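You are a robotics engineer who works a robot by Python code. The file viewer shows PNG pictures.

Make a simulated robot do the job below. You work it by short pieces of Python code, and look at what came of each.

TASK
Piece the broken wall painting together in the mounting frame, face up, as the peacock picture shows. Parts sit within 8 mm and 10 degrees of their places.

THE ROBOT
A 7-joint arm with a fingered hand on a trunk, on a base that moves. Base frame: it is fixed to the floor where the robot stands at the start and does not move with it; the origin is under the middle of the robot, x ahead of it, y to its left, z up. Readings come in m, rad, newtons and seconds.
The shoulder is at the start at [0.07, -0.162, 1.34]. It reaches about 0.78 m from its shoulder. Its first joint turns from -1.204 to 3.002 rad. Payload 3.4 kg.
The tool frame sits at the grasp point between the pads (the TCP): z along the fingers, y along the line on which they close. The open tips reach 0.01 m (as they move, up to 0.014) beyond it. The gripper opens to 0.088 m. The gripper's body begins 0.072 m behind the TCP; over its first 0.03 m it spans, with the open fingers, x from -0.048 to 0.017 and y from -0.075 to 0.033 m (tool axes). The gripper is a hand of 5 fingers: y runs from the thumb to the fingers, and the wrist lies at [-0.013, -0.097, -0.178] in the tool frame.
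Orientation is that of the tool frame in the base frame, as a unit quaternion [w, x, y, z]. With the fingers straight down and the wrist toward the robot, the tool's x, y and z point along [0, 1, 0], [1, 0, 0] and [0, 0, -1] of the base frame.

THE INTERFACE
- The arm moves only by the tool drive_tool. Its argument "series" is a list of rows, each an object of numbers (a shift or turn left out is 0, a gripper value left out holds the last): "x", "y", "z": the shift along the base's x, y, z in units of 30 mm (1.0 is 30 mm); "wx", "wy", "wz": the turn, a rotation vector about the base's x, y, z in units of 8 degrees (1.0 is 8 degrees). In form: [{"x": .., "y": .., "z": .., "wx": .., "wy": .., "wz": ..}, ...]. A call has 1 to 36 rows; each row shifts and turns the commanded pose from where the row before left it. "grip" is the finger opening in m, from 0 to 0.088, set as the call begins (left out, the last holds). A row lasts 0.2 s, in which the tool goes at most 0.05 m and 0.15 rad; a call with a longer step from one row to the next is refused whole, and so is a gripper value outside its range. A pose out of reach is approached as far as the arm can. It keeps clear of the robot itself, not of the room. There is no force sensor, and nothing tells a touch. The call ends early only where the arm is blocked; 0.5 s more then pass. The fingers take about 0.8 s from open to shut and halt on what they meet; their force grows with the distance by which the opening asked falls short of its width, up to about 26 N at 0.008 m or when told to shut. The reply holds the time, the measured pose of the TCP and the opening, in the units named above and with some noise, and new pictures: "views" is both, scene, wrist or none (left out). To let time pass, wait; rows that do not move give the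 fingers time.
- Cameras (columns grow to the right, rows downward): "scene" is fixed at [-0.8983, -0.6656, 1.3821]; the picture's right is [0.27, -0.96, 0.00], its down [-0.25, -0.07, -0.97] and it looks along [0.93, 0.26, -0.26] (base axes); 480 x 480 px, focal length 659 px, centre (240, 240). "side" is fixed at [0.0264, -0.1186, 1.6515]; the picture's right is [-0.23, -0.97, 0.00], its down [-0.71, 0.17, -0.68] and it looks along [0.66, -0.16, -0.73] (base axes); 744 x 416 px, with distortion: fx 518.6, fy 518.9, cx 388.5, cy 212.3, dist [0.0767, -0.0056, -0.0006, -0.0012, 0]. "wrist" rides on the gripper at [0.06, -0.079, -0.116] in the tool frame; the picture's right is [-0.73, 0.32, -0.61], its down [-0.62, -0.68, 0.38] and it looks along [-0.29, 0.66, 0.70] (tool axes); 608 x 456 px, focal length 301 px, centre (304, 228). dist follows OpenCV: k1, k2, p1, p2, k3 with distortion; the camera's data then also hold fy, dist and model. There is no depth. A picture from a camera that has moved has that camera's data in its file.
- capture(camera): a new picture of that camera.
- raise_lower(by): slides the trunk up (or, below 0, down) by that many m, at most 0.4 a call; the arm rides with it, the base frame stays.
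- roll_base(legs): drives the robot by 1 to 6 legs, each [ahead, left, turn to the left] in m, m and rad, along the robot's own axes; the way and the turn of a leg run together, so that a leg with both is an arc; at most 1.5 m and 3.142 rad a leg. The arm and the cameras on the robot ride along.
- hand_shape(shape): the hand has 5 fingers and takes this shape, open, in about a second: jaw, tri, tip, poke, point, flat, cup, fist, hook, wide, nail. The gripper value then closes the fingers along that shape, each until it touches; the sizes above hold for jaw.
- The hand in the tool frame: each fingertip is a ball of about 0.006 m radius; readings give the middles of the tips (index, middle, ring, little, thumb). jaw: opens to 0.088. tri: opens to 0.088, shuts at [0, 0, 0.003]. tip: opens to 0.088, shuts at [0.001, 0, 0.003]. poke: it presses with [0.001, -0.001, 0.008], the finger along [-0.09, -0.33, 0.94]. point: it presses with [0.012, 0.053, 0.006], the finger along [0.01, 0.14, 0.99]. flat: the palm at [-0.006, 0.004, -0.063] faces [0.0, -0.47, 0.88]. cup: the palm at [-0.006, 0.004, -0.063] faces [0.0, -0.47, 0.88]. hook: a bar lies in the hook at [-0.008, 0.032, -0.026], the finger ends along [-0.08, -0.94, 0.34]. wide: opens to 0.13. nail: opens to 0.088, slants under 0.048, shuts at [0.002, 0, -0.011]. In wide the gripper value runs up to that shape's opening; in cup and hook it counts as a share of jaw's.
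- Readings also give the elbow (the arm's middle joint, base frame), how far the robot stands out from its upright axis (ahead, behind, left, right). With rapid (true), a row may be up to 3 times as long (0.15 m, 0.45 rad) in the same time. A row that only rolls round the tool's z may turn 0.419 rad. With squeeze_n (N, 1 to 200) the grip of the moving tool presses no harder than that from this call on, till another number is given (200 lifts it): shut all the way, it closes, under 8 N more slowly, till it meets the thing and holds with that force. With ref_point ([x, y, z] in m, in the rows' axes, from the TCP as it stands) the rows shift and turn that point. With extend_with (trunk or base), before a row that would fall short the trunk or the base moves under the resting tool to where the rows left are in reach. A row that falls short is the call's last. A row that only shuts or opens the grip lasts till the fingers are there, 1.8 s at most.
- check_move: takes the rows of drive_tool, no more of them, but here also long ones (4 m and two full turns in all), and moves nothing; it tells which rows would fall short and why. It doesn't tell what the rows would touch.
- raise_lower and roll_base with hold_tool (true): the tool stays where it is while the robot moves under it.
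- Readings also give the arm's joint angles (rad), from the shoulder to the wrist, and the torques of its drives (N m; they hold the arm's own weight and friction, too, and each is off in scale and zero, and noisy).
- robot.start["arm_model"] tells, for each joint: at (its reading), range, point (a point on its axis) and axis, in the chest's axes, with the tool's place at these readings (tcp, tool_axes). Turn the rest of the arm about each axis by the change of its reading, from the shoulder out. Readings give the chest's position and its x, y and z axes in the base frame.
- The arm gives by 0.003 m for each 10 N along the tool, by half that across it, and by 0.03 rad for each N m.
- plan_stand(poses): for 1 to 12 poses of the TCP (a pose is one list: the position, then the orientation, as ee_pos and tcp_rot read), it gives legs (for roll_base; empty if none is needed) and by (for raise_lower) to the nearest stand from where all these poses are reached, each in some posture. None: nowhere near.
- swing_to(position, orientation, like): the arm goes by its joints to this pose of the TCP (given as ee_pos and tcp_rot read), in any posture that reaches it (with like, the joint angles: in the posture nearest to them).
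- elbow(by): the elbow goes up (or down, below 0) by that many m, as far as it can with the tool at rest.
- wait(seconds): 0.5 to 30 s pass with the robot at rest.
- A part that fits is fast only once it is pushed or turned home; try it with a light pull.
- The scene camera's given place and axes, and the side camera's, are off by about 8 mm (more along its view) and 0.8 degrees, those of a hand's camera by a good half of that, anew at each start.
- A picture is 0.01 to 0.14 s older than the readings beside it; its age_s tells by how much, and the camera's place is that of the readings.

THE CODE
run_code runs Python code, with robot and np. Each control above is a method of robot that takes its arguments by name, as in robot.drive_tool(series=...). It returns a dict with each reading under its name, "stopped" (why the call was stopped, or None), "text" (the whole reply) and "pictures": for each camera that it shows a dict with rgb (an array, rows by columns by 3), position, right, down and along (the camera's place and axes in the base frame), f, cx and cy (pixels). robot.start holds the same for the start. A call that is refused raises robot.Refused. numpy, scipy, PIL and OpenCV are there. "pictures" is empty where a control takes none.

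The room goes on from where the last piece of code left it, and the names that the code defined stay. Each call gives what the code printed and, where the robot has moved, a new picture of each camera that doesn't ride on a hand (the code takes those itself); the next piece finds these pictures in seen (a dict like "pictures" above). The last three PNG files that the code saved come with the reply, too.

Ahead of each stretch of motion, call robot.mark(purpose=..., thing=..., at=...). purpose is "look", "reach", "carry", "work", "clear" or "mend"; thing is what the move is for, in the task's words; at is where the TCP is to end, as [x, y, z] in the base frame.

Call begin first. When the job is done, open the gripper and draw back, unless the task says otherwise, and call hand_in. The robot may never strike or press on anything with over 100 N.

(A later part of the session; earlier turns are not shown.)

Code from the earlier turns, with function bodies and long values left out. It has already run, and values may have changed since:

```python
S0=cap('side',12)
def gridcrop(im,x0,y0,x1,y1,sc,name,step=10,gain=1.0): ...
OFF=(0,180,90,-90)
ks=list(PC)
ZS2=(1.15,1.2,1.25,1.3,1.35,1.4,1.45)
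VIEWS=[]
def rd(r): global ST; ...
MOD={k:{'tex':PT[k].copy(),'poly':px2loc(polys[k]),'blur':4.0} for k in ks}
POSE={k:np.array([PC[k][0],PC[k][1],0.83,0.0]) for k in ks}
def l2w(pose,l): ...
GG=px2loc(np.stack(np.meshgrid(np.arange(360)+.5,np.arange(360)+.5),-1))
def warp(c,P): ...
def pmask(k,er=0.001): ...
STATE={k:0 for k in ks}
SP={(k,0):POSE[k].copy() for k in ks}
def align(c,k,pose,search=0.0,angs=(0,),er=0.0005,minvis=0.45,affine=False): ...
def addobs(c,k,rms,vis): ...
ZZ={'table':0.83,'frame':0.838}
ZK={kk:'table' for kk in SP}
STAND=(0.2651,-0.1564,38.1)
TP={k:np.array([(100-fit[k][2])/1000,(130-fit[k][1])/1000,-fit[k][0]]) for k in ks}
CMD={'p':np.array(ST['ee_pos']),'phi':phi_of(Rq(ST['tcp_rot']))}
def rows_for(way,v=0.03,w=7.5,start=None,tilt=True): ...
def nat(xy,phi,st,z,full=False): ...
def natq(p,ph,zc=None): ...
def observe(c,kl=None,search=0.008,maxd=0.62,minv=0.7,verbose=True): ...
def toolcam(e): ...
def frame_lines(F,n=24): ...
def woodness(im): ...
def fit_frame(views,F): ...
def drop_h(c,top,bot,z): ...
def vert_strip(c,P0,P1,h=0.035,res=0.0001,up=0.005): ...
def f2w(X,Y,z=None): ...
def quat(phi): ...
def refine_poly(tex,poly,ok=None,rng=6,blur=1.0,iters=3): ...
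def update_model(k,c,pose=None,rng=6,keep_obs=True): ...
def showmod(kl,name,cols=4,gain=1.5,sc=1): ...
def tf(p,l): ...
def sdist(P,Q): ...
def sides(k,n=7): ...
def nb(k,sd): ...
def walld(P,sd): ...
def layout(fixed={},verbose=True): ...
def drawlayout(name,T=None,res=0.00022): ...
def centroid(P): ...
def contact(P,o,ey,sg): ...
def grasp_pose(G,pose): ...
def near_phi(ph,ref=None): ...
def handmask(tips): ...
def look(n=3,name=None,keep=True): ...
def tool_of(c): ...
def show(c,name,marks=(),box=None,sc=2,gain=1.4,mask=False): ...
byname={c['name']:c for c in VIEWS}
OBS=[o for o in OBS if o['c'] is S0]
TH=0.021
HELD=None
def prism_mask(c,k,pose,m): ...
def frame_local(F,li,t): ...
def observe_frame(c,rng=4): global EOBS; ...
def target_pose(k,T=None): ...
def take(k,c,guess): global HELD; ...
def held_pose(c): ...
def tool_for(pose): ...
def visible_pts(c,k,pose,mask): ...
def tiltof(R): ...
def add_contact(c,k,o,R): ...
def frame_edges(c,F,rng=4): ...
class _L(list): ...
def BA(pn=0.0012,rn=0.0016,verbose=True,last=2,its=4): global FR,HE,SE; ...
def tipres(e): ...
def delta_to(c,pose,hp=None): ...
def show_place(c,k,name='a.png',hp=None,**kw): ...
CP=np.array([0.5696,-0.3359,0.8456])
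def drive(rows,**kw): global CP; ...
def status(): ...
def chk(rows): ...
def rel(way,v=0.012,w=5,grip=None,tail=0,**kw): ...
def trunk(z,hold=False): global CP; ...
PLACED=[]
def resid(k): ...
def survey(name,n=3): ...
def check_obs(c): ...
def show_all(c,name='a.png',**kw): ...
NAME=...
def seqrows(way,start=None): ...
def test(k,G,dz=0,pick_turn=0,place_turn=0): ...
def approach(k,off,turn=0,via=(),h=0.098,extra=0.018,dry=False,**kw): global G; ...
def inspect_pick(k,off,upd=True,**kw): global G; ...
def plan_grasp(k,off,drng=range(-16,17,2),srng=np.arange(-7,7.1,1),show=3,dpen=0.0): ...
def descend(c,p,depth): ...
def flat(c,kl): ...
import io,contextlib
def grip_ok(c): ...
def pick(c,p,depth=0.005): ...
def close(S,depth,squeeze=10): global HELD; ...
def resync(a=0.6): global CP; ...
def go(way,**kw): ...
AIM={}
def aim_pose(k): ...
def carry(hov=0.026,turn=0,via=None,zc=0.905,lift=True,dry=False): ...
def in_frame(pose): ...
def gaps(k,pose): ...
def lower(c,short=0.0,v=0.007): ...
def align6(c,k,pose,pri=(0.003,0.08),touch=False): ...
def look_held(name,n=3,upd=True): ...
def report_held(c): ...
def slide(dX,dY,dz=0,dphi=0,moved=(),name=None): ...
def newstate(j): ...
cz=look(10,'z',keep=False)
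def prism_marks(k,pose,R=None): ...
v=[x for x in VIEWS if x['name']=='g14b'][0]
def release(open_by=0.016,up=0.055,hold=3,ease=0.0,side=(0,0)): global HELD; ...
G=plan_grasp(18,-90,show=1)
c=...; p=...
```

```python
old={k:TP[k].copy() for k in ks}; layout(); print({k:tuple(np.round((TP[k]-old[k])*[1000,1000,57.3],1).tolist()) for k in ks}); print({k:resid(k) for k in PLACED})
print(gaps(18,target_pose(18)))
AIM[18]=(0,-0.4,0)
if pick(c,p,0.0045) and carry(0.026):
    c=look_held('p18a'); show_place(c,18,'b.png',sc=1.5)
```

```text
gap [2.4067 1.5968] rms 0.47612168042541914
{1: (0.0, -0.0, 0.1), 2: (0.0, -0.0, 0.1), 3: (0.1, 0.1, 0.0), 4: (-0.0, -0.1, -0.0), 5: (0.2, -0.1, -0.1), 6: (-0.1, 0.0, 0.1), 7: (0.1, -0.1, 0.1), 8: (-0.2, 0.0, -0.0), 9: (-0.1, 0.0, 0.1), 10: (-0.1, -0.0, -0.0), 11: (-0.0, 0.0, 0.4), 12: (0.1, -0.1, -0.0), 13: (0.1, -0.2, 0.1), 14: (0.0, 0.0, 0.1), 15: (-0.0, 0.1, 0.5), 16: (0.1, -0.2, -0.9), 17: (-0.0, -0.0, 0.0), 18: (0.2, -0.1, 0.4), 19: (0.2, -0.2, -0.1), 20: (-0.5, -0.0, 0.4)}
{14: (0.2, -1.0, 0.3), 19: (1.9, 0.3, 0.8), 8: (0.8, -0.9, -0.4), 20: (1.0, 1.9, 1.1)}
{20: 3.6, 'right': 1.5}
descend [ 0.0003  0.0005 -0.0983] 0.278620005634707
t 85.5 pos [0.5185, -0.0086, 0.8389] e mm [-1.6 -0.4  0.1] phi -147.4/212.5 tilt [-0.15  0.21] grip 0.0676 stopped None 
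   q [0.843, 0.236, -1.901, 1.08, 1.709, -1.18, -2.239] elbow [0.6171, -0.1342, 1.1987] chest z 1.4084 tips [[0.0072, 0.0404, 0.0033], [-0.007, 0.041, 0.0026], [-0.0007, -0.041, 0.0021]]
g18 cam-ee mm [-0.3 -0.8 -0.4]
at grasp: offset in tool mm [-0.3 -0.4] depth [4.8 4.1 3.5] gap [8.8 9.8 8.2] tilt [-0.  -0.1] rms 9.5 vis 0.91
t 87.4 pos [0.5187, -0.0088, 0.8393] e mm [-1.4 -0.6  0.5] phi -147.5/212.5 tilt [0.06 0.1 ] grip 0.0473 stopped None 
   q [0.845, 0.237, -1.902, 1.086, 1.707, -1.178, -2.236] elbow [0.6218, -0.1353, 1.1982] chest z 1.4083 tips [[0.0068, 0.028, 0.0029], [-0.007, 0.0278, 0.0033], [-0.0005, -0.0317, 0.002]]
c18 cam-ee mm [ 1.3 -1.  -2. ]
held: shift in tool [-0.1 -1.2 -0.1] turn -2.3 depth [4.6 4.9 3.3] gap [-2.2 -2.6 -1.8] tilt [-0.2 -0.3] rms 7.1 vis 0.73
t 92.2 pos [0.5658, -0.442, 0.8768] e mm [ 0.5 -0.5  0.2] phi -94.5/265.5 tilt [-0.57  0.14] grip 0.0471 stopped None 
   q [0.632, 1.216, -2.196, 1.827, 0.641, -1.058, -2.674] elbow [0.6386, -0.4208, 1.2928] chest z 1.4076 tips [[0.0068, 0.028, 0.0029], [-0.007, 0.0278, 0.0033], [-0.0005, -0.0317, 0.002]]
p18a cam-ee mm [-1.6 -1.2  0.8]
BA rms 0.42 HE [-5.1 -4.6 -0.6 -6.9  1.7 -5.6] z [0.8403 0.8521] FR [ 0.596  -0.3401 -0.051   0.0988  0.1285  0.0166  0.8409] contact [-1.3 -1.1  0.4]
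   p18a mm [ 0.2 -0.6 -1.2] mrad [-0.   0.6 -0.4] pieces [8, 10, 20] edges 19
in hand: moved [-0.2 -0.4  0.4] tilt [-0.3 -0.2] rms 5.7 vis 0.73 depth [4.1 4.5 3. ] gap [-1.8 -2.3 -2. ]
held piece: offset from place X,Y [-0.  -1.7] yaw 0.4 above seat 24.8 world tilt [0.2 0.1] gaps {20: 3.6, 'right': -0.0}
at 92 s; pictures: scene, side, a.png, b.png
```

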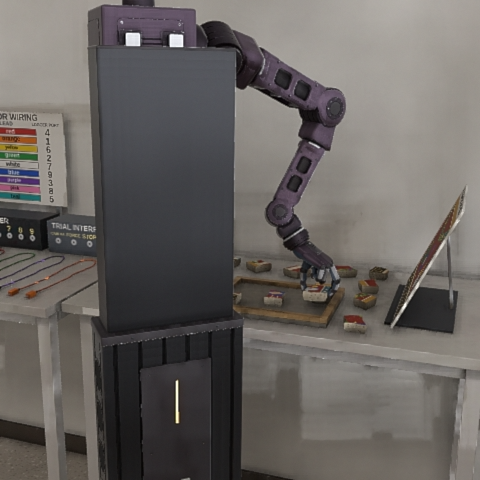

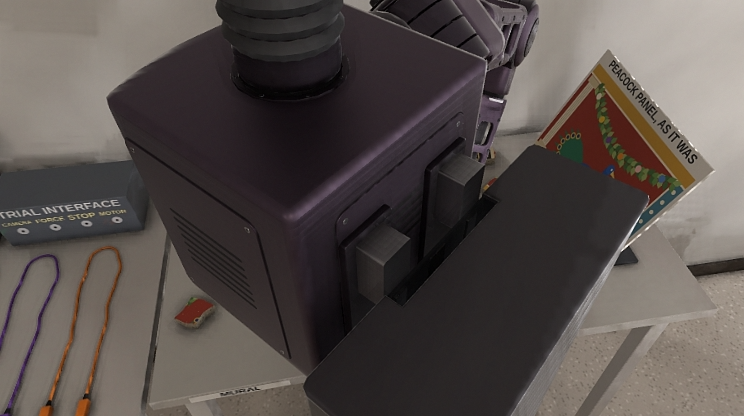

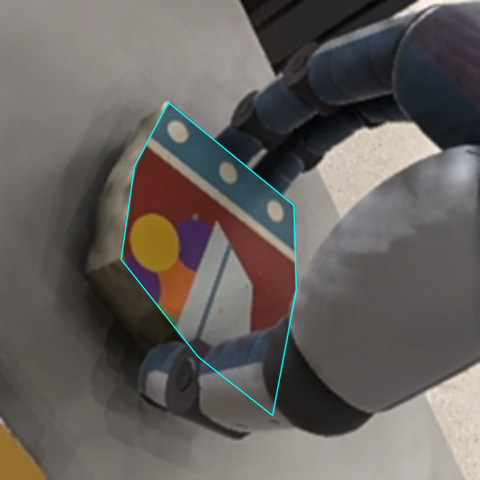

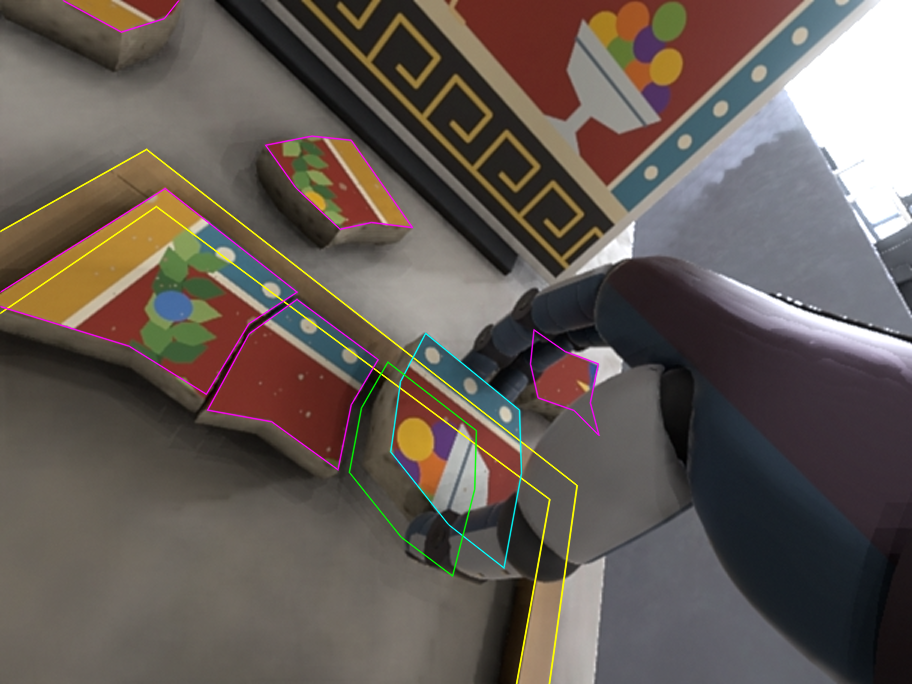

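```python
def lower(c,short=0.0,v=0.007,name=None):
    k=HELD['k']; t=aim_pose(k); t[2]+=short; d=delta_to(c,t)
    print('lower',np.round(d[:3]*1000,1),round(d[3],1),'aimed gaps',gaps(k,t))
    way=[(d[0],d[1],max(d[2]*0.3,-0.005),d[3]),tuple(d)]
    if rel(way,v=v,tail=1): return look_held(name or 'p%db'%k)
AIM[18]=(1.0,-0.2,0)
c=lower(c,0.0006); show_place(c,18,box=(100,130,450,430),sc=2.5)
```

```text
lower [  1.1   1.4 -24.2] -0.4 aimed gaps {20: 2.7, 'right': 1.3}
t 93.5 pos [0.5664, -0.4414, 0.8528] e mm [-0.3 -1.   0.2] phi -94.9/265.1 tilt [-0.56  0.37] grip 0.0471 stopped None 
   q [0.593, 1.143, -2.187, 1.716, 0.672, -1.0, -2.67] elbow [0.6378, -0.4056, 1.2738] chest z 1.4077 tips [[0.0068, 0.028, 0.0029], [-0.007, 0.0278, 0.0033], [-0.0005, -0.0317, 0.002]]
p18b cam-ee mm [ 0.8 -0.6 -0. ]
BA rms 0.42 HE [-5.1 -4.6 -0.6 -6.9  1.7 -5.7] z [0.8404 0.8522] FR [ 0.596  -0.3401 -0.051   0.0988  0.1285  0.0166  0.8409] contact [-1.3 -1.2  0.4]
   p18b mm [ 0.  -0.9 -0.9] mrad [0.5 0.5 0.5] pieces [8, 10, 20] edges 17
in hand: moved [-0.   0.1  0.1] tilt [-0.3 -0.2] rms 6.1 vis 0.74 depth [4.1 4.4 2.9] gap [-1.8 -2.3 -1.9]
held piece: offset from place X,Y [ 1.3 -1.3] yaw -0.2 above seat 0.8 world tilt [ 0.3 -0. ] gaps {20: 2.3, 'right': 0.1}
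at 94 s; pictures: scene, side, a.png
```

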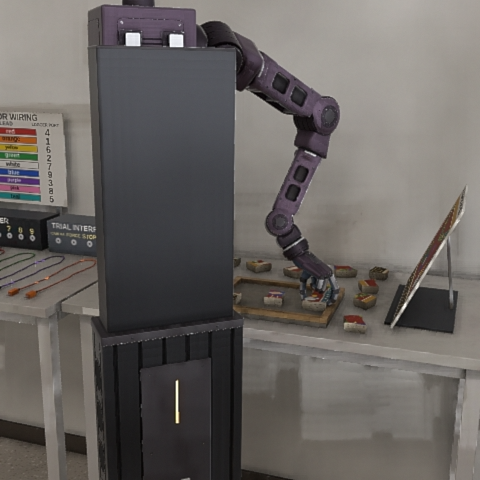

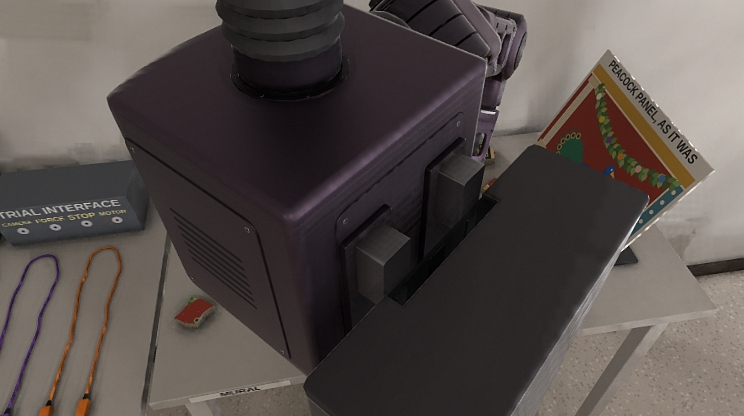

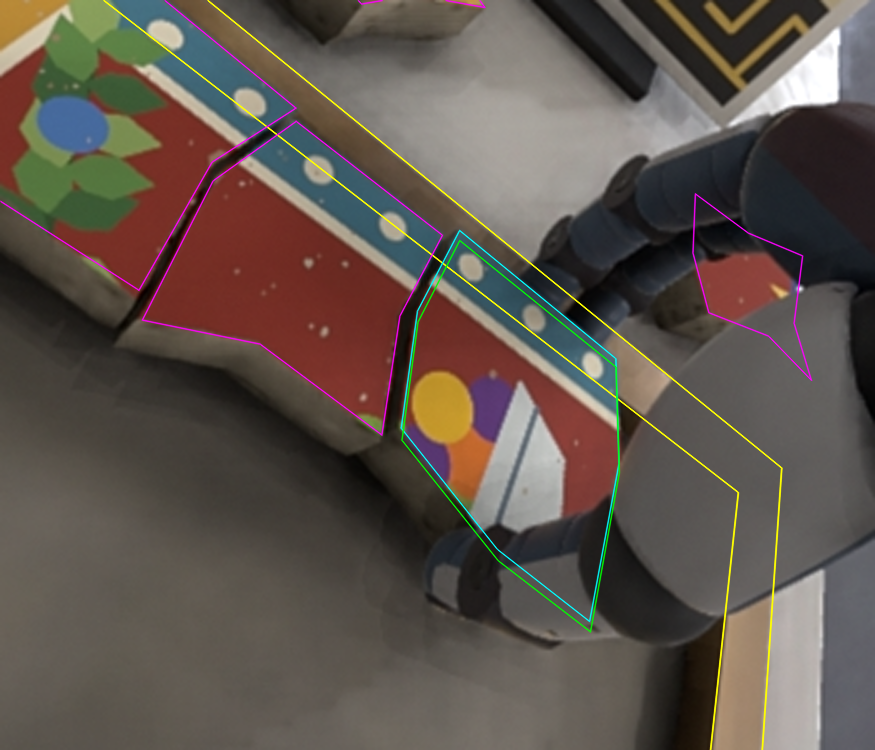

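```python
c=release(ease=0.0005,up=0.05); show_all(c,sc=1.5)
def det1(k,offs=OFF):
    for o in offs:
        b=io.StringIO()
        with contextlib.redirect_stdout(b): G_=plan_grasp(k,o,show=1,srng=np.arange(-6,6.1,1.5),drng=range(-18,19,3))
        gx,gy,gp=grasp_pose(G_,POSE[k]); tx,ty,tp=grasp_pose(G_,target_pose(k))
        a=[nat((gx,gy),gp,STAND+(z,),0.838) for z in ZS2]; b_=[nat((tx,ty),tp,STAND+(z,),0.86) for z in ZS2]
        f=lambda a:''.join('.' if x<0.1 else str(min(9,int(x*10))) for x in a)
        print('%2d %4d: %5d->%4d  %s  %s'%(k,o,gp,tp,f(a),f(b_)),b.getvalue().split('width')[0])
print(ZS2)
for k in (4,9,6,12,5,7,3,1,2): det1(k)
```

```text
t 95.9 pos [0.5655, -0.4411, 0.9045] e mm [-0.5 -0.3  0.8] phi -94.8/265.1 tilt [-0.56  0.37] grip 0.0636 stopped None 
   q [0.672, 1.307, -2.185, 1.936, 0.637, -1.112, -2.705] elbow [0.6357, -0.4362, 1.3195] chest z 1.4076 tips [[0.0068, 0.0376, 0.0029], [-0.007, 0.0379, 0.0032], [0.0001, -0.0395, 0.0031]]
r18 cam-ee mm [ 0.8 -0.4 -2.6]
BA rms 0.41 HE [-5.1 -4.6 -0.6 -6.8  1.7 -5.8] z [0.8404 0.8522] FR [ 0.596  -0.34   -0.051   0.0988  0.1285  0.0166  0.8409] contact [-1.3 -1.2  0.3]
   r18 mm [ 0.5 -1.4 -0.9] mrad [0.6 1.7 1.2] pieces [8, 9, 10, 18, 20] edges 35
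placed: {14: (0.2, -1.0, 0.3), 19: (1.9, 0.3, 0.8), 8: (0.8, -0.9, -0.4), 20: (1.1, 1.9, 1.1), 18: (0.9, 0.0, 1.1)}
  piece 18 dz mm -0.0 tilt [-0.1  0. ] rms 2.1 vis 0.93
gaps {20: 2.5, 'right': 1.7}
(1.15, 1.2, 1.25, 1.3, 1.35, 1.4, 1.45)
 4    0:   140->   0  .......  ..12466 cost 3.79 d 3 s -4 
 4  180:   -36->-176  .12345.  .113344 cost 1.50 d 6 s 2 
 4   90:  -132->  87  .......  2236899 cost 0.02 d 0 s 0 
 4  -90:    44-> -95  789999.  ....123 cost 0.65 d -3 s 0 
 9    0:   109->  -2  .......  ..23556 cost 0.33 d 0 s 0 
 9  180:   -76-> 171  ..1556.  ..13443 cost 1.23 d -6 s 0 
 9   90:  -160->  87  .......  .122598 cost 6.26 d 0 s 4 
 9  -90:    37-> -74  1234...  ....123 cost 6.76 d 18 s -6 
 6    0:  -160-> -11  .......  ...2345 cost 0.74 d -9 s 2 
 6  180:    16-> 165  4569...  .1.4555 cost 0.67 d -12 s -2 
 6   90:   -55->  93  13567..  ..12368 cost 1.08 d 6 s 0 
 6  -90:   121-> -89  .......  ....123 cost 0.93 d 3 s 0 
12    0:   162->  12  .......  ...2456 cost 0.70 d 15 s 2 
12  180:   -23->-173  12234..  .123445 cost 0.95 d 9 s 0 
12   90:  -122->  87  .......  1233689 cost 1.28 d 0 s -3 
12  -90:    66-> -83  78999..  .....12 cost 2.48 d 9 s 0 
 5    0:   -22->  12  1356679  ...1346 cost 1.26 d 15 s 0 
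 5  180:   160->-164  .......  .123445 cost 1.41 d 18 s 0 
 5   90:    52->  87  35699..  ..23579 cost 0.27 d 0 s 0 
 5  -90:  -130-> -95  ...1...  ....112 cost 0.40 d -3 s -2 
 7    0:  -102->   0  1......  .....12 cost 1.51 d 3 s -2 
 7  180:    74-> 177  .......  ..12677 cost 0.33 d 0 s 0 
 7   90:   -21->  81  4699...  ...1223 cost 4.56 d -6 s 4 
 7  -90:   167-> -89  .......  ......1 cost 1.09 d 3 s -3 
 3    0:    -6->   3  234456.  ......2 cost 1.59 d 6 s 2 
 3  180:   167-> 177  .......  ....155 cost 1.23 d 0 s -3 
 3   90:    80->  90  77887..  ....123 cost 2.28 d 3 s -3 
 3  -90:  -102-> -92  .......  ......1 cost 1.11 d 0 s 2 
 1    0:    -3->  -2  445....  ......2 cost 0.32 d 0 s 0 
 1  180:   176-> 177  .......  ....566 cost 0.29 d 0 s 0 
 1   90:    89->  90  .......  ....123 cost 3.65 d 3 s 2 
 1  -90:   -90-> -89  .......  ....... cost 3.12 d 3 s 0 
 2    0:   168-> -14  .......  ...1234 cost 1.40 d -12 s 0 
 2  180:   -11-> 165  3445...  1.25676 cost 0.44 d -12 s 0 
 2   90:   -95->  81  .......  .112357 cost 1.37 d -6 s 3 
 2  -90:    93-> -89  4......  .....12 cost 3.81 d 3 s -3
at 96 s; pictures: scene, side, a.png
```

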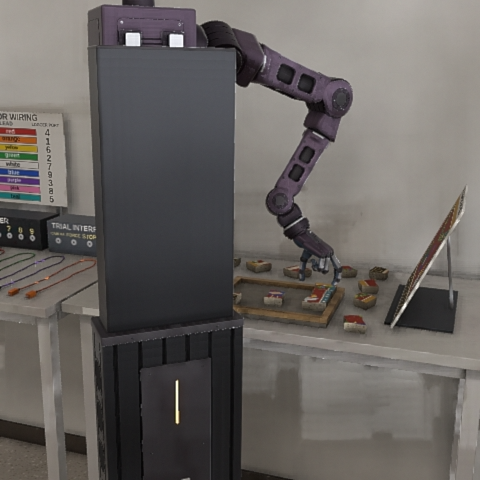

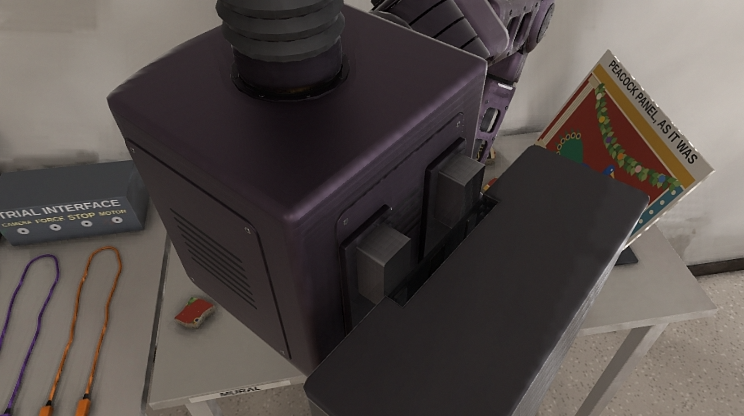

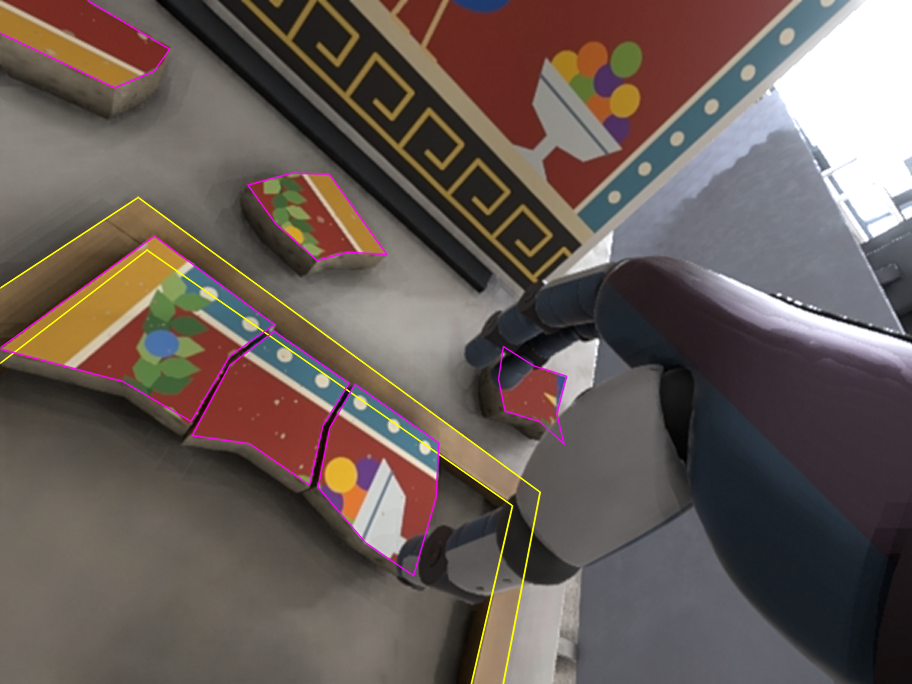

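```python
def quiet_grasp(k,off,**kw):
    with contextlib.redirect_stdout(io.StringIO()): return plan_grasp(k,off,srng=np.arange(-6,6.1,1.5),drng=range(-18,19,3),**kw)
def test2(k,off,zp,zq,pick_turn=0,place_turn=0,G_=None):
    G_=G_ or quiet_grasp(k,off); z0=ST['chest position'][2]; a=z0-zp; b=z0-zq
    gx,gy,gp=grasp_pose(G_,POSE[k]); gp=near_phi(gp)+pick_turn; tx,ty,tp=grasp_pose(G_,target_pose(k)); tp=near_phi(tp,gp)+place_turn
    way=[(gx,gy,0.94+a,gp),(gx,gy,0.838+a,gp),(gx,gy,0.89+a,gp),((gx+tx)/2,(gy+ty)/2,0.905+min(a,b),(gp+tp)/2),(tx,ty,0.89+b,tp),(tx,ty,0.85+b,tp)]
    try: t=robot.check_move(series=seqrows(way))['text'].split('\n')[0][:150]
    except robot.Refused as ex: t='refused '+str(ex)[:100]
    print(k,'trunk',zp,zq,'phi %.0f -> %.0f -> %.0f'%(CMD['phi'],gp,tp),t)
test2(9,180,1.35,1.35); test2(9,180,1.32,1.36); test2(9,180,1.35,1.35,-360,360)
test2(6,90,1.33,1.4); test2(6,90,1.33,1.4,-360)
test2(12,180,1.33,1.36); test2(12,180,1.33,1.36,-360,360);test2(12,180,1.33,1.36,-360,0)
test2(3,90,1.32,1.45,-360); test2(3,90,1.32,1.45,0)
test2(4,-90,1.40,1.44,-360,360); test2(4,-90,1.40,1.44,-360,0)
test2(4,180,1.38,1.38);test2(4,180,1.38,1.38,-360,360)
test2(12,-90,1.34,1.45,-360,360);test2(12,-90,1.34,1.45,-360,0)
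test2(5,90,1.35,1.37,-360); test2(7,90,1.28,1.44,-360); test2(1,0,1.22,1.45,-360); test2(2,180,1.28,1.35,-360)
```

```text
9 trunk 1.35 1.35 phi 265 -> 284 -> 171 would fall short: row 1, 2, 3, 4, 5 (row 1: joint 3, 7 at its end (1 is at the shoulder); short by 0.158 m and 0.209 rad; another posture of the arm r
9 trunk 1.32 1.36 phi 265 -> 284 -> 171 would fall short: row 1, 2, 3, 4, 5 (row 1: joint 3, 7 at its end (1 is at the shoulder); short by 0.175 m and 0.209 rad; another posture of the arm r
9 trunk 1.35 1.35 phi 265 -> -76 -> 171 every row is in reach
6 trunk 1.33 1.4 phi 265 -> 305 -> 453 would fall short: row 1, 2, 3, 4, 5, 6 (row 1: joint 3, 7 at its end (1 is at the shoulder); short by 0.244 m and 0.506 rad; another posture of the ar
6 trunk 1.33 1.4 phi 265 -> -55 -> 93 every row is in reach
12 trunk 1.33 1.36 phi 265 -> 337 -> 186 would fall short: row 1, 2, 3, 4 (row 1: joint 3, 7 at its end (1 is at the shoulder); short by 0.297 m and 0.663 rad; another posture of the arm reac
12 trunk 1.33 1.36 phi 265 -> -23 -> 186 every row is in reach
12 trunk 1.33 1.36 phi 265 -> -23 -> -174 would fall short: row 4, 5, 6 (row 4: joint 6, 7 at its end (1 is at the shoulder); short by 0.043 m and 0.332 rad; another posture of the arm reaches
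3 trunk 1.32 1.45 phi 265 -> 80 -> 90 every row is in reach
3 trunk 1.32 1.45 phi 265 -> 440 -> 450 would fall short: row 1, 2, 3, 4, 5, 6 (row 1: joint 3, 7 at its end (1 is at the shoulder); short by 0.352 m and 2.356 rad; another posture of the ar
4 trunk 1.4 1.44 phi 265 -> 44 -> 264 every row is in reach
4 trunk 1.4 1.44 phi 265 -> 44 -> -96 would fall short: row 5 (row 5: the arm would meet the robot's body; short by 0.022 m and 0.279 rad; another posture of the arm reaches the last pose;
4 trunk 1.38 1.38 phi 265 -> 323 -> 183 would fall short: row 1, 2, 3, 4, 5 (row 1: joint 3, 7 at its end (1 is at the shoulder); short by 0.221 m and 0.611 rad; another posture of the arm r
4 trunk 1.38 1.38 phi 265 -> -37 -> 183 would fall short: row 1, 2, 3, 4 (row 1: joint 3, 5 at its end (1 is at the shoulder); short by 0.071 m and 1.012 rad; another posture of the arm reac
12 trunk 1.34 1.45 phi 265 -> 67 -> 276 every row is in reach
12 trunk 1.34 1.45 phi 265 -> 67 -> -84 would fall short: row 5 (row 5: the arm would meet the robot's body; short by 0.034 m and 0.244 rad; another posture of the arm reaches the last pose;
5 trunk 1.35 1.37 phi 265 -> 53 -> 87 every row is in reach
7 trunk 1.28 1.44 phi 265 -> -22 -> 81 would fall short: row 1 (row 1: joint 5, 6 at its end (1 is at the shoulder); short by 0.197 m and 2.548 rad; another posture of the arm reaches the l
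1 trunk 1.22 1.45 phi 265 -> -3 -> -3 every row is in reach
2 trunk 1.28 1.35 phi 265 -> -11 -> 165 every row is in reach
at 96 s; pictures: scene, side
```

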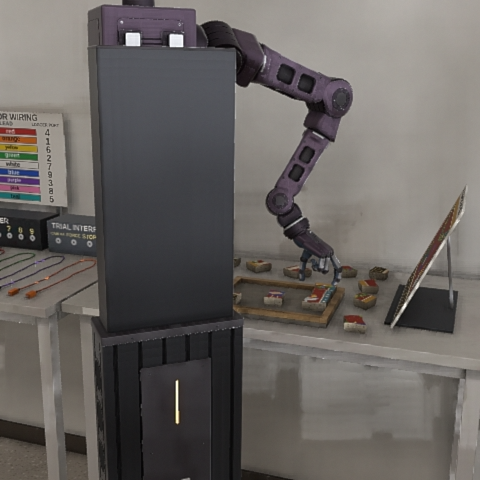

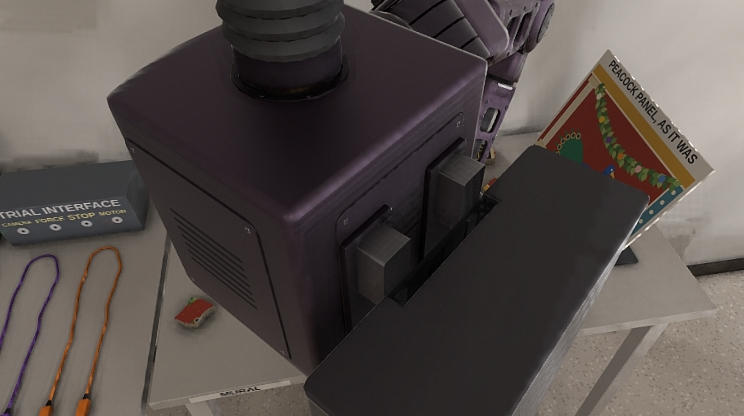

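```python
def approach2(k,off,zp,turn=0,**kw):
    dz=ST['chest position'][2]-zp
    ok=approach(k,off,turn=turn,h=0.098+max(dz,0),**kw)
    if ok and abs(dz)>0.005: trunk(zp,hold=dz<0); resync()
    return ok
if approach2(3,90,1.33,turn=-360): c,p=inspect_pick(3,90); test2(3,90,1.33,1.445,G_=G)
```

```text
cost 2.21 d 4 s -3 width 55.6 (9, -7, -4) -0.6
t 102.1 pos [0.8747, -0.1287, 1.0154] e mm [ 1.8  0.5 -0.6] phi 81.2/81.3 tilt [0.01 0.11] grip 0.0733 stopped None 
   q [1.169, 1.117, -1.773, 1.215, 2.337, -0.565, -1.196] elbow [0.6922, -0.3551, 1.3409] chest z 1.4074 tips [[0.0073, 0.0421, 0.0032], [-0.0072, 0.0433, 0.0028], [0.0005, -0.0439, 0.003]]
t 103.6 pos [0.8746, -0.129, 0.9391] e mm [ 0.6 -0.1  0.9] phi 81.2/81.3 tilt [0.12 0.11] grip 0.0733 stopped None 
   q [1.187, 1.115, -1.801, 1.216, 2.358, -0.559, -1.208] elbow [0.6952, -0.3567, 1.2602] chest z 1.329 tips [[0.0073, 0.0421, 0.0032], [-0.0072, 0.0433, 0.0028], [0.0005, -0.0439, 0.003]]
h3 cam-ee mm [ 0.   1.8 -0.8]
BA rms 0.42 HE [-5.1 -4.6 -0.6 -6.8  1.8 -5.8] z [0.8404 0.8522] FR [ 0.5959 -0.3401 -0.051   0.0988  0.1285  0.0166  0.8409] contact [-1.4 -1.3  0.3]
   h3 mm [1.8 0.9 0. ] mrad [0.3 1.  0.1] pieces [1, 2, 3, 12, 13] edges 0
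placed: {14: (0.2, -1.0, 0.3), 19: (1.9, 0.3, 0.7), 8: (0.8, -0.9, -0.4), 20: (1.1, 1.9, 1.1), 18: (0.9, 0.0, 1.1)}
vis 1.0 rms 5.260992072104984
cost 2.36 d 0 s -4 width 55.6 (13, -10, -1) -0.4
cost 2.43 d 2 s -4 width 55.7 (11, -12, -3) -0.4
clearance to others mm 12.0 to itself [8.2 8.  8.3]
3 trunk 1.33 1.445 phi 81 -> 77 -> 87 every row is in reach
at 104 s; pictures: scene, side, a.png, b.png
```

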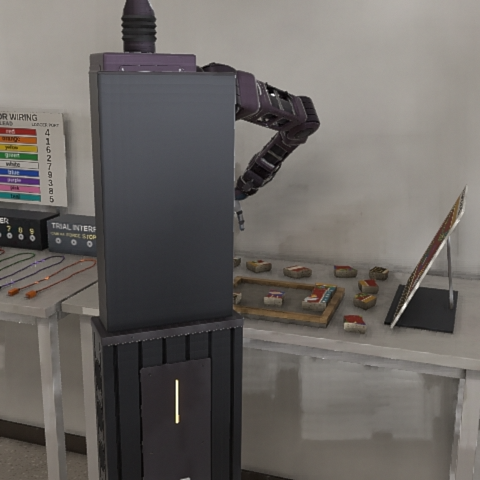

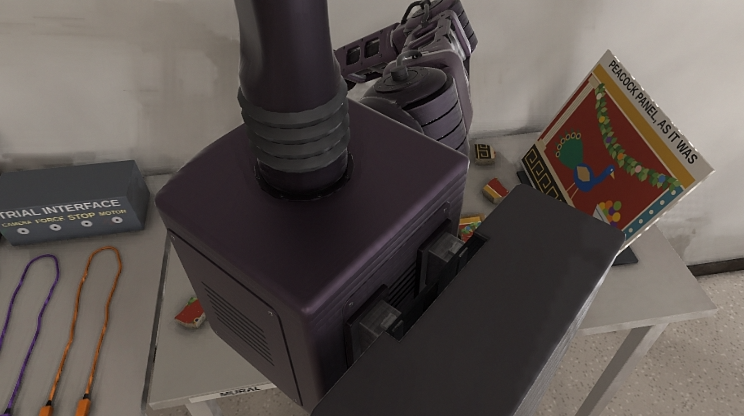

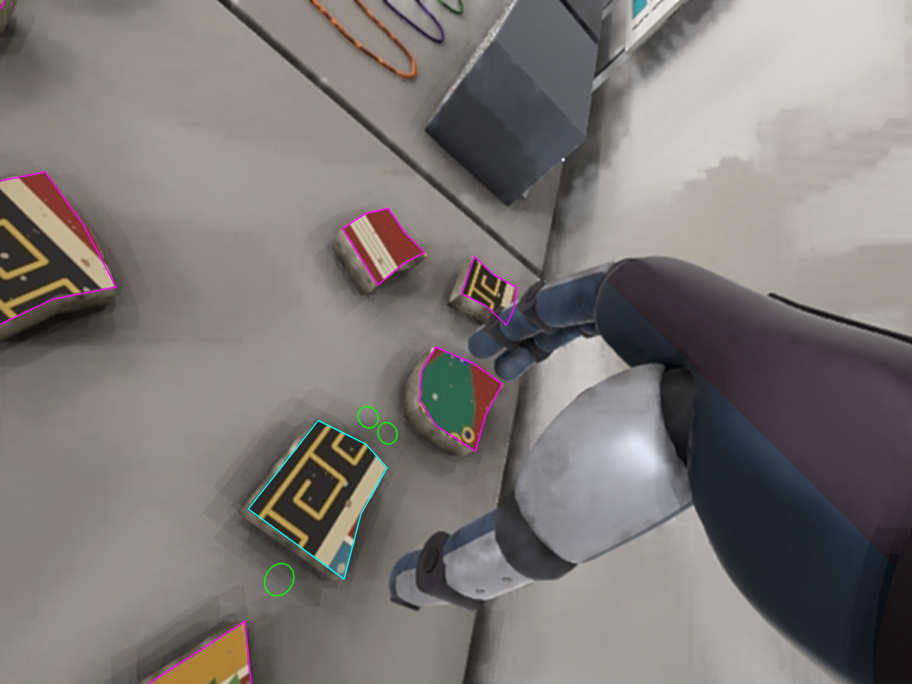

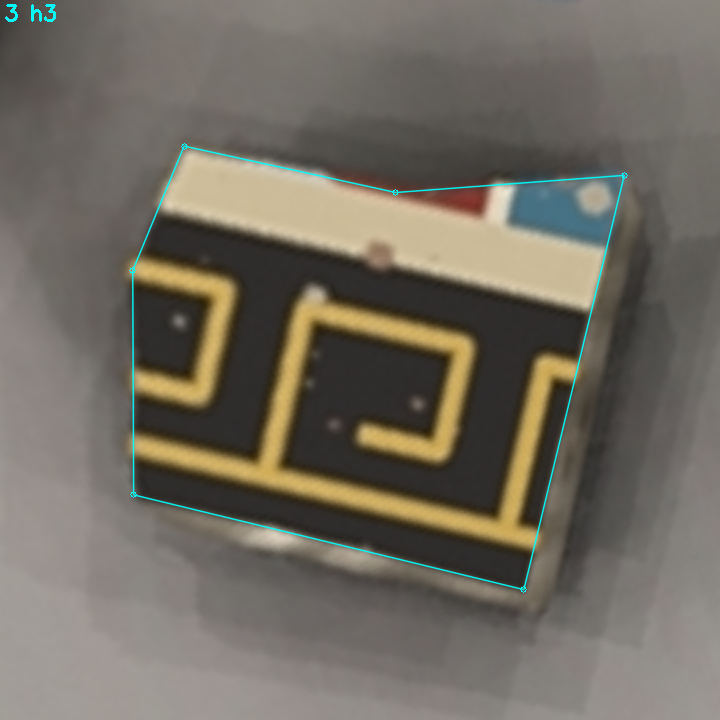

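```python
def lift_trunk(z):
    k=HELD['k']; tg,ph=tool_for(aim_pose(k)); robot.mark(purpose='carry',thing=NAME[k],at=[float(x) for x in tg]); trunk(z); resync()
AIM[3]=(0.3,0,0); print(gaps(3,aim_pose(3)))
if pick(c,p,0.0048):
    lift_trunk(1.445)
    if carry(0.026,lift=False,zc=0.925):
        c=look_held('p3a'); add_contact(c,3,HELD['o'],HELD['R']) if False else None; show_place(c,3,'b.png',sc=1.5)
```

```text
{18: 2.2, 'foot': 1.6, 'right': 1.0}
descend [-0.0025 -0.002  -0.0997] -3.848120805177871
t 105.7 pos [0.8707, -0.1299, 0.8389] e mm [-1.1  1.  -0.2] phi 77.7/77.5 tilt [ 0.11 -0.01] grip 0.0734 stopped None 
   q [0.808, 0.892, -1.473, 0.833, 2.445, -0.567, -1.461] elbow [0.6769, -0.3133, 1.1865] chest z 1.332 tips [[0.0073, 0.0421, 0.0032], [-0.0072, 0.0433, 0.0028], [0.0005, -0.0439, 0.003]]
g3 cam-ee mm [ 1.9  0.7 -1.5]
at grasp: offset in tool mm [-0.4  0.5] depth [5.8 5.4 5.7] gap [ 8.2  9.  10.3] tilt [-0.1  0.1] rms 9.8 vis 0.96
t 107.6 pos [0.8717, -0.1304, 0.8397] e mm [-0.1  0.5  0.6] phi 77.7/77.5 tilt [ 0.11 -0.01] grip 0.0515 stopped None 
   q [0.81, 0.895, -1.475, 0.84, 2.443, -0.565, -1.456] elbow [0.6771, -0.313, 1.1831] chest z 1.332 tips [[0.0067, 0.0305, 0.0031], [-0.0076, 0.0297, 0.0028], [0.0005, -0.0335, 0.0027]]
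c3 cam-ee mm [ 0.7  0.8 -0.3]
held: shift in tool [-0.1 -1.9  1. ] turn -0.1 depth [4.7 4.6 4.4] gap [-1.4 -2.6 -2. ] tilt [0.9 0.1] rms 4.6 vis 0.79
t 109.6 pos [0.8721, -0.1308, 0.9508] e mm [ 0.3  0.1 -1.3] phi 77.7/77.5 tilt [ 0.11 -0.01] grip 0.0515 stopped None 
   q [0.805, 0.892, -1.463, 0.836, 2.431, -0.569, -1.452] elbow [0.678, -0.3174, 1.2947] chest z 1.4441 tips [[0.0067, 0.0305, 0.0031], [-0.0076, 0.0297, 0.0028], [0.0005, -0.0335, 0.0027]]
t 114.3 pos [0.523, -0.4348, 0.8766] e mm [ 1.6 -0.8  0.1] phi 87.0/87.2 tilt [ 0.11 -0.12] grip 0.0518 stopped None 
   q [-0.963, 0.75, 0.066, 1.241, 2.353, -0.74, -2.389] elbow [0.4143, -0.5086, 1.2907] chest z 1.4424 tips [[0.007, 0.0298, 0.0041], [-0.008, 0.0305, 0.0029], [0.0005, -0.0335, 0.0027]]
p3a cam-ee mm [-1.3  1.4 -0.6]
BA rms 0.42 HE [-5.1 -4.6 -0.6 -6.8  1.7 -5.7] z [0.8404 0.8523] FR [ 0.596  -0.34   -0.0509  0.0988  0.1286  0.0166  0.8409] contact [-1.3 -1.2  0.3]
   p3a mm [-1.1 -1.2 -0.6] mrad [-0.1  0.5 -0.5] pieces [8, 15, 16, 19, 20] edges 19
in hand: moved [ 0.3 -0.1  0.6] tilt [3.3 0.1] rms 3.8 vis 0.78 depth [4.9 4.6 4. ] gap [-1.9 -1.6 -2.1]
held piece: offset from place X,Y [-0.3 -1.4] yaw -0.4 above seat 24.4 world tilt [-3.3  0.4] gaps {18: 2.7, 'foot': 0.9, 'right': -0.5}
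at 114 s; pictures: scene, side, a.png, b.png
```

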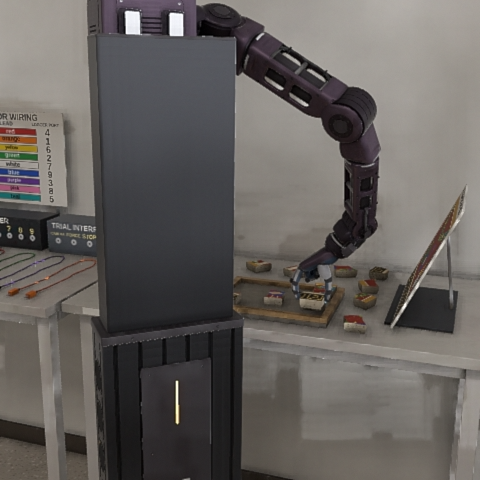

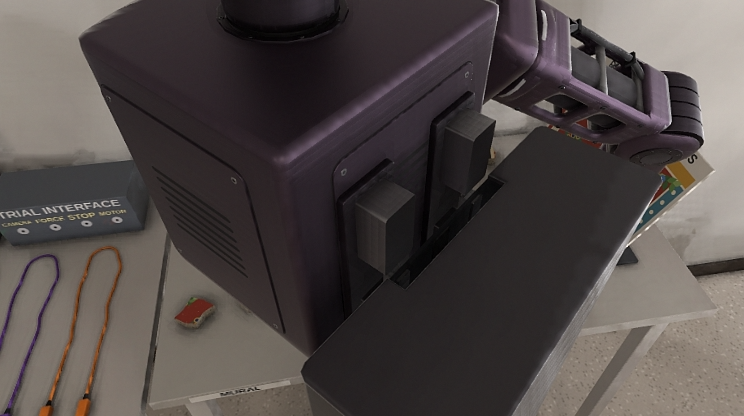

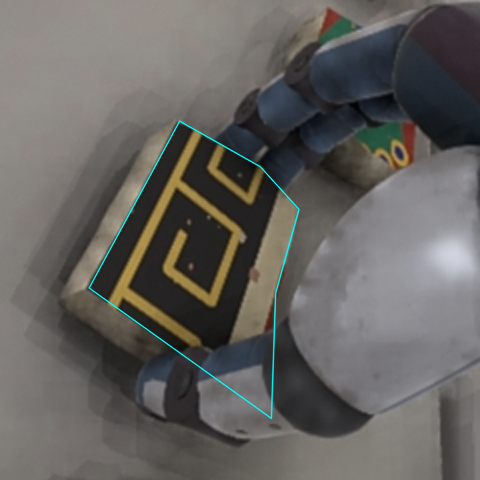

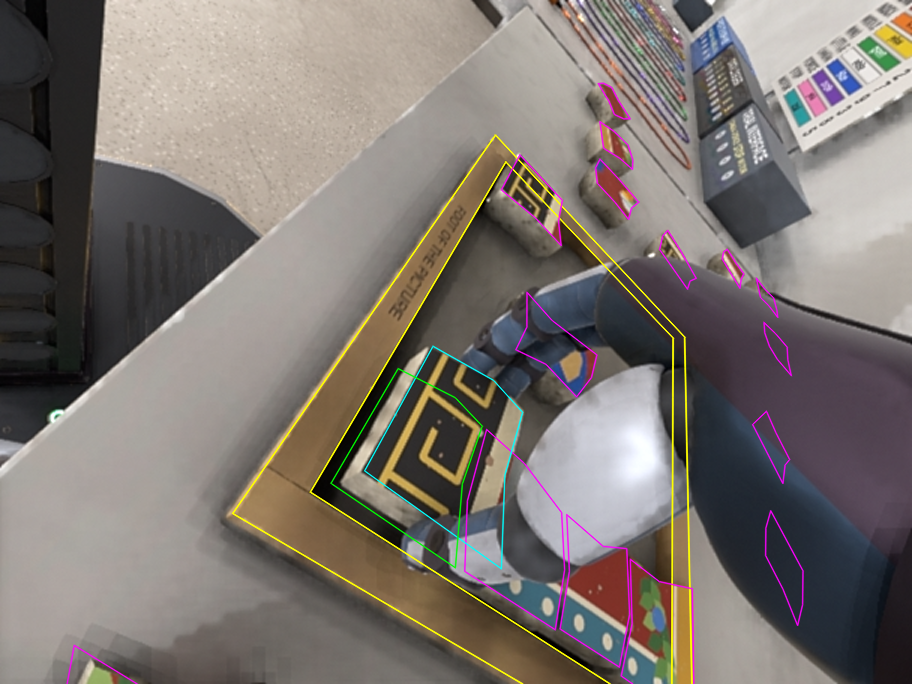

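```python
AIM[3]=(-0.1,0.1,0)
c=lower(c,0.0008); show_place(c,3,box=(130,170,450,456),sc=2.5)
```

```text
lower [  0.2   1.5 -23.6] 0.4 aimed gaps {18: 2.7, 'foot': 1.2, 'right': 1.2}
t 115.8 pos [0.5226, -0.4329, 0.8531] e mm [0.  0.1 0.1] phi 87.6/87.6 tilt [ 0.11 -0.12] grip 0.0517 stopped None 
   q [-0.848, 0.709, 0.028, 1.103, 2.321, -0.794, -2.435] elbow [0.4177, -0.4941, 1.2695] chest z 1.4424 tips [[0.007, 0.0298, 0.0041], [-0.008, 0.0305, 0.0029], [0.0005, -0.0335, 0.0027]]
p3b cam-ee mm [-1.5  0.1 -1. ]
BA rms 0.46 HE [-5.1 -4.6 -0.6 -6.8  1.7 -5.5] z [0.8404 0.8523] FR [ 0.596  -0.34   -0.0508  0.0989  0.1286  0.0166  0.8409] contact [-1.3 -1.2  0.3]
   p3b mm [-0.7 -1.  -0.8] mrad [-0.3  1.4 -1.4] pieces [8, 13, 15, 16, 19, 20] edges 19
misfits {16: (array([ 0.6, -1.1]), np.float64(1.1), 7.9, np.float64(1.0))}
in hand: moved [-0.   0.1  0. ] tilt [3.1 0.1] rms 3.8 vis 0.78 depth [4.9 4.5 3.9] gap [-1.9 -1.6 -2. ]
held piece: offset from place X,Y [-0.2  0.2] yaw 0.1 above seat 0.6 world tilt [-3.2  0.2] gaps {18: 2.9, 'foot': 1.2, 'right': 1.4}
at 116 s; pictures: scene, side, a.png
```

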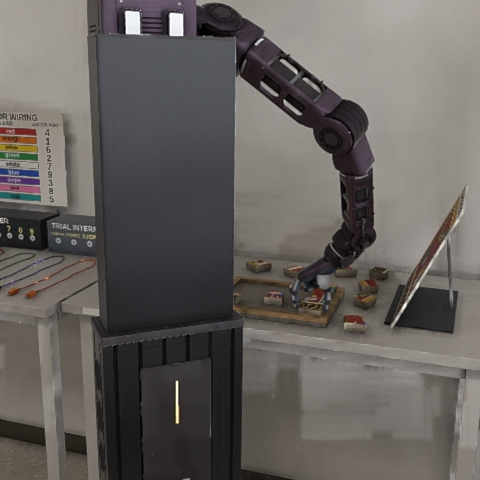

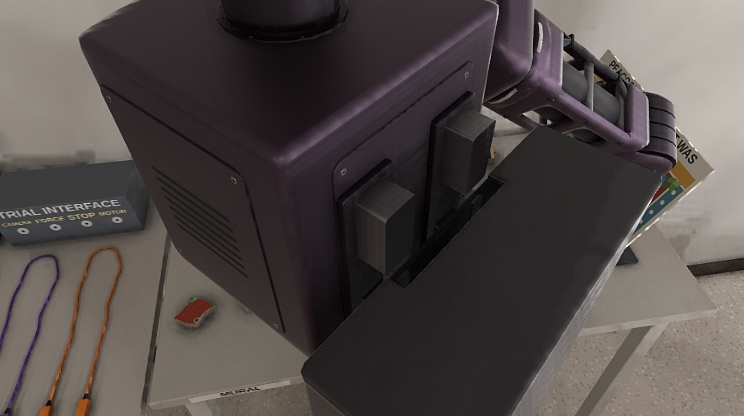

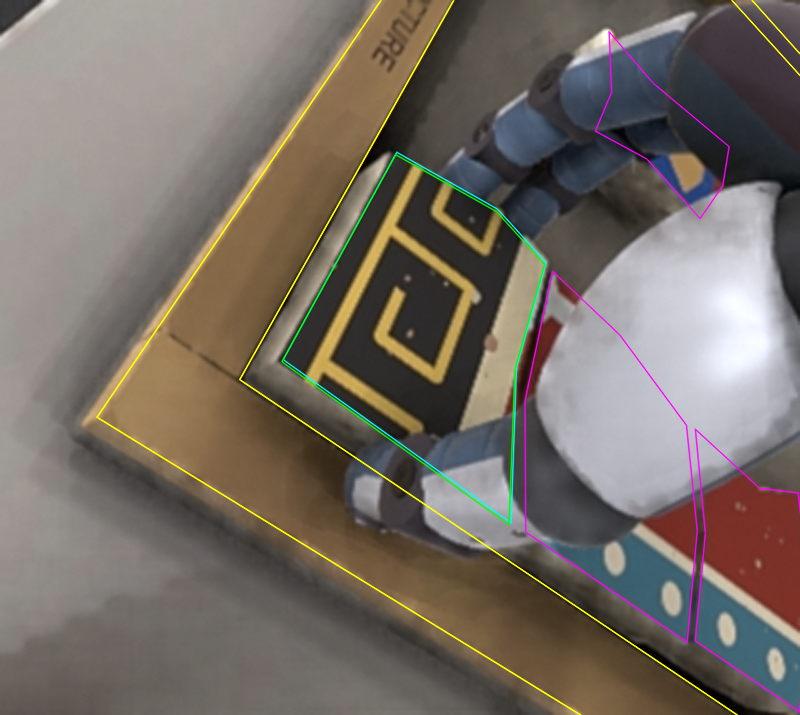

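```python
def observe(c,kl=None,search=0.008,maxd=0.55,minv=0.7,verbose=True):
    for k in (kl or ks):
        g=POSE[k]
        if g is None: continue
        d=g[:3]-c['position']; r=np.linalg.norm(d)
        if r>maxd or -d[2]/r<0.33: continue
        im,ok=warp(c,l2w(g,GG[::4,::4]))
        if ok[pmask(k)[::4,::4]].mean()>minv:
            p,rms,vis=align(c,k,g,search=search,affine=True,minvis=0.35)
            if p is not None and np.abs(align.A).max()<0.09:
                if verbose: print(c['name'],k,np.round((p-g)*[1000,1000,1000,57.3],2),round(rms,1),round(vis,2))
                addobs(c,k,rms,vis)
OBS=[o for o in OBS if o['c'] is S0 or (lambda d:-d[2]/np.linalg.norm(d))(SP[(o['k'],o['st'])][:3]-o['c']['position'])>0.33]
c=release(ease=0.0007,up=0.05); show_all(c,sc=1.5)
test2(5,90,1.35,1.37); test2(7,90,1.28,1.44); test2(9,180,1.35,1.35,0,360); test2(6,90,1.33,1.4)
```

```text
t 118.3 pos [0.5228, -0.4315, 0.9045] e mm [0.1 0.6 0.6] phi 87.6/87.6 tilt [ 0.11 -0.23] grip 0.0704 stopped None 
   q [-1.087, 0.787, 0.129, 1.386, 2.358, -0.693, -2.34] elbow [0.4122, -0.5204, 1.3223] chest z 1.4436 tips [[0.008, 0.0405, 0.0041], [-0.0075, 0.0403, 0.004], [0.0004, -0.0413, 0.0034]]
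r3 cam-ee mm [-1.5  1.  -2.6]
BA rms 0.36 HE [-5.1 -4.7 -0.6 -6.7  1.7 -5.8] z [0.8405 0.8524] FR [ 0.596  -0.3399 -0.051   0.0988  0.1285  0.0166  0.841 ] contact [-1.2 -1.1  0.4]
   r3 mm [-0.8 -1.5  0.1] mrad [-0.6  0.1 -0.1] pieces [3, 8, 15, 19] edges 21
placed: {14: (0.2, -1.0, 0.3), 19: (1.9, 0.4, 0.6), 8: (0.8, -0.8, -0.4), 20: (1.1, 2.0, 1.1), 18: (0.9, 0.1, 1.1), 3: (0.0, -0.5, 0.5)}
  piece 3 dz mm -0.2 tilt [0.  0.1] rms 2.0 vis 0.95
gaps {18: 2.8, 'foot': 1.6, 'right': 0.8}
5 trunk 1.35 1.37 phi 88 -> 53 -> 87 every row is in reach
7 trunk 1.28 1.44 phi 88 -> -22 -> 81 every row is in reach
9 trunk 1.35 1.35 phi 88 -> -76 -> 171 every row is in reach
6 trunk 1.33 1.4 phi 88 -> -55 -> 93 every row is in reach
at 118 s; pictures: scene, side, a.png
```

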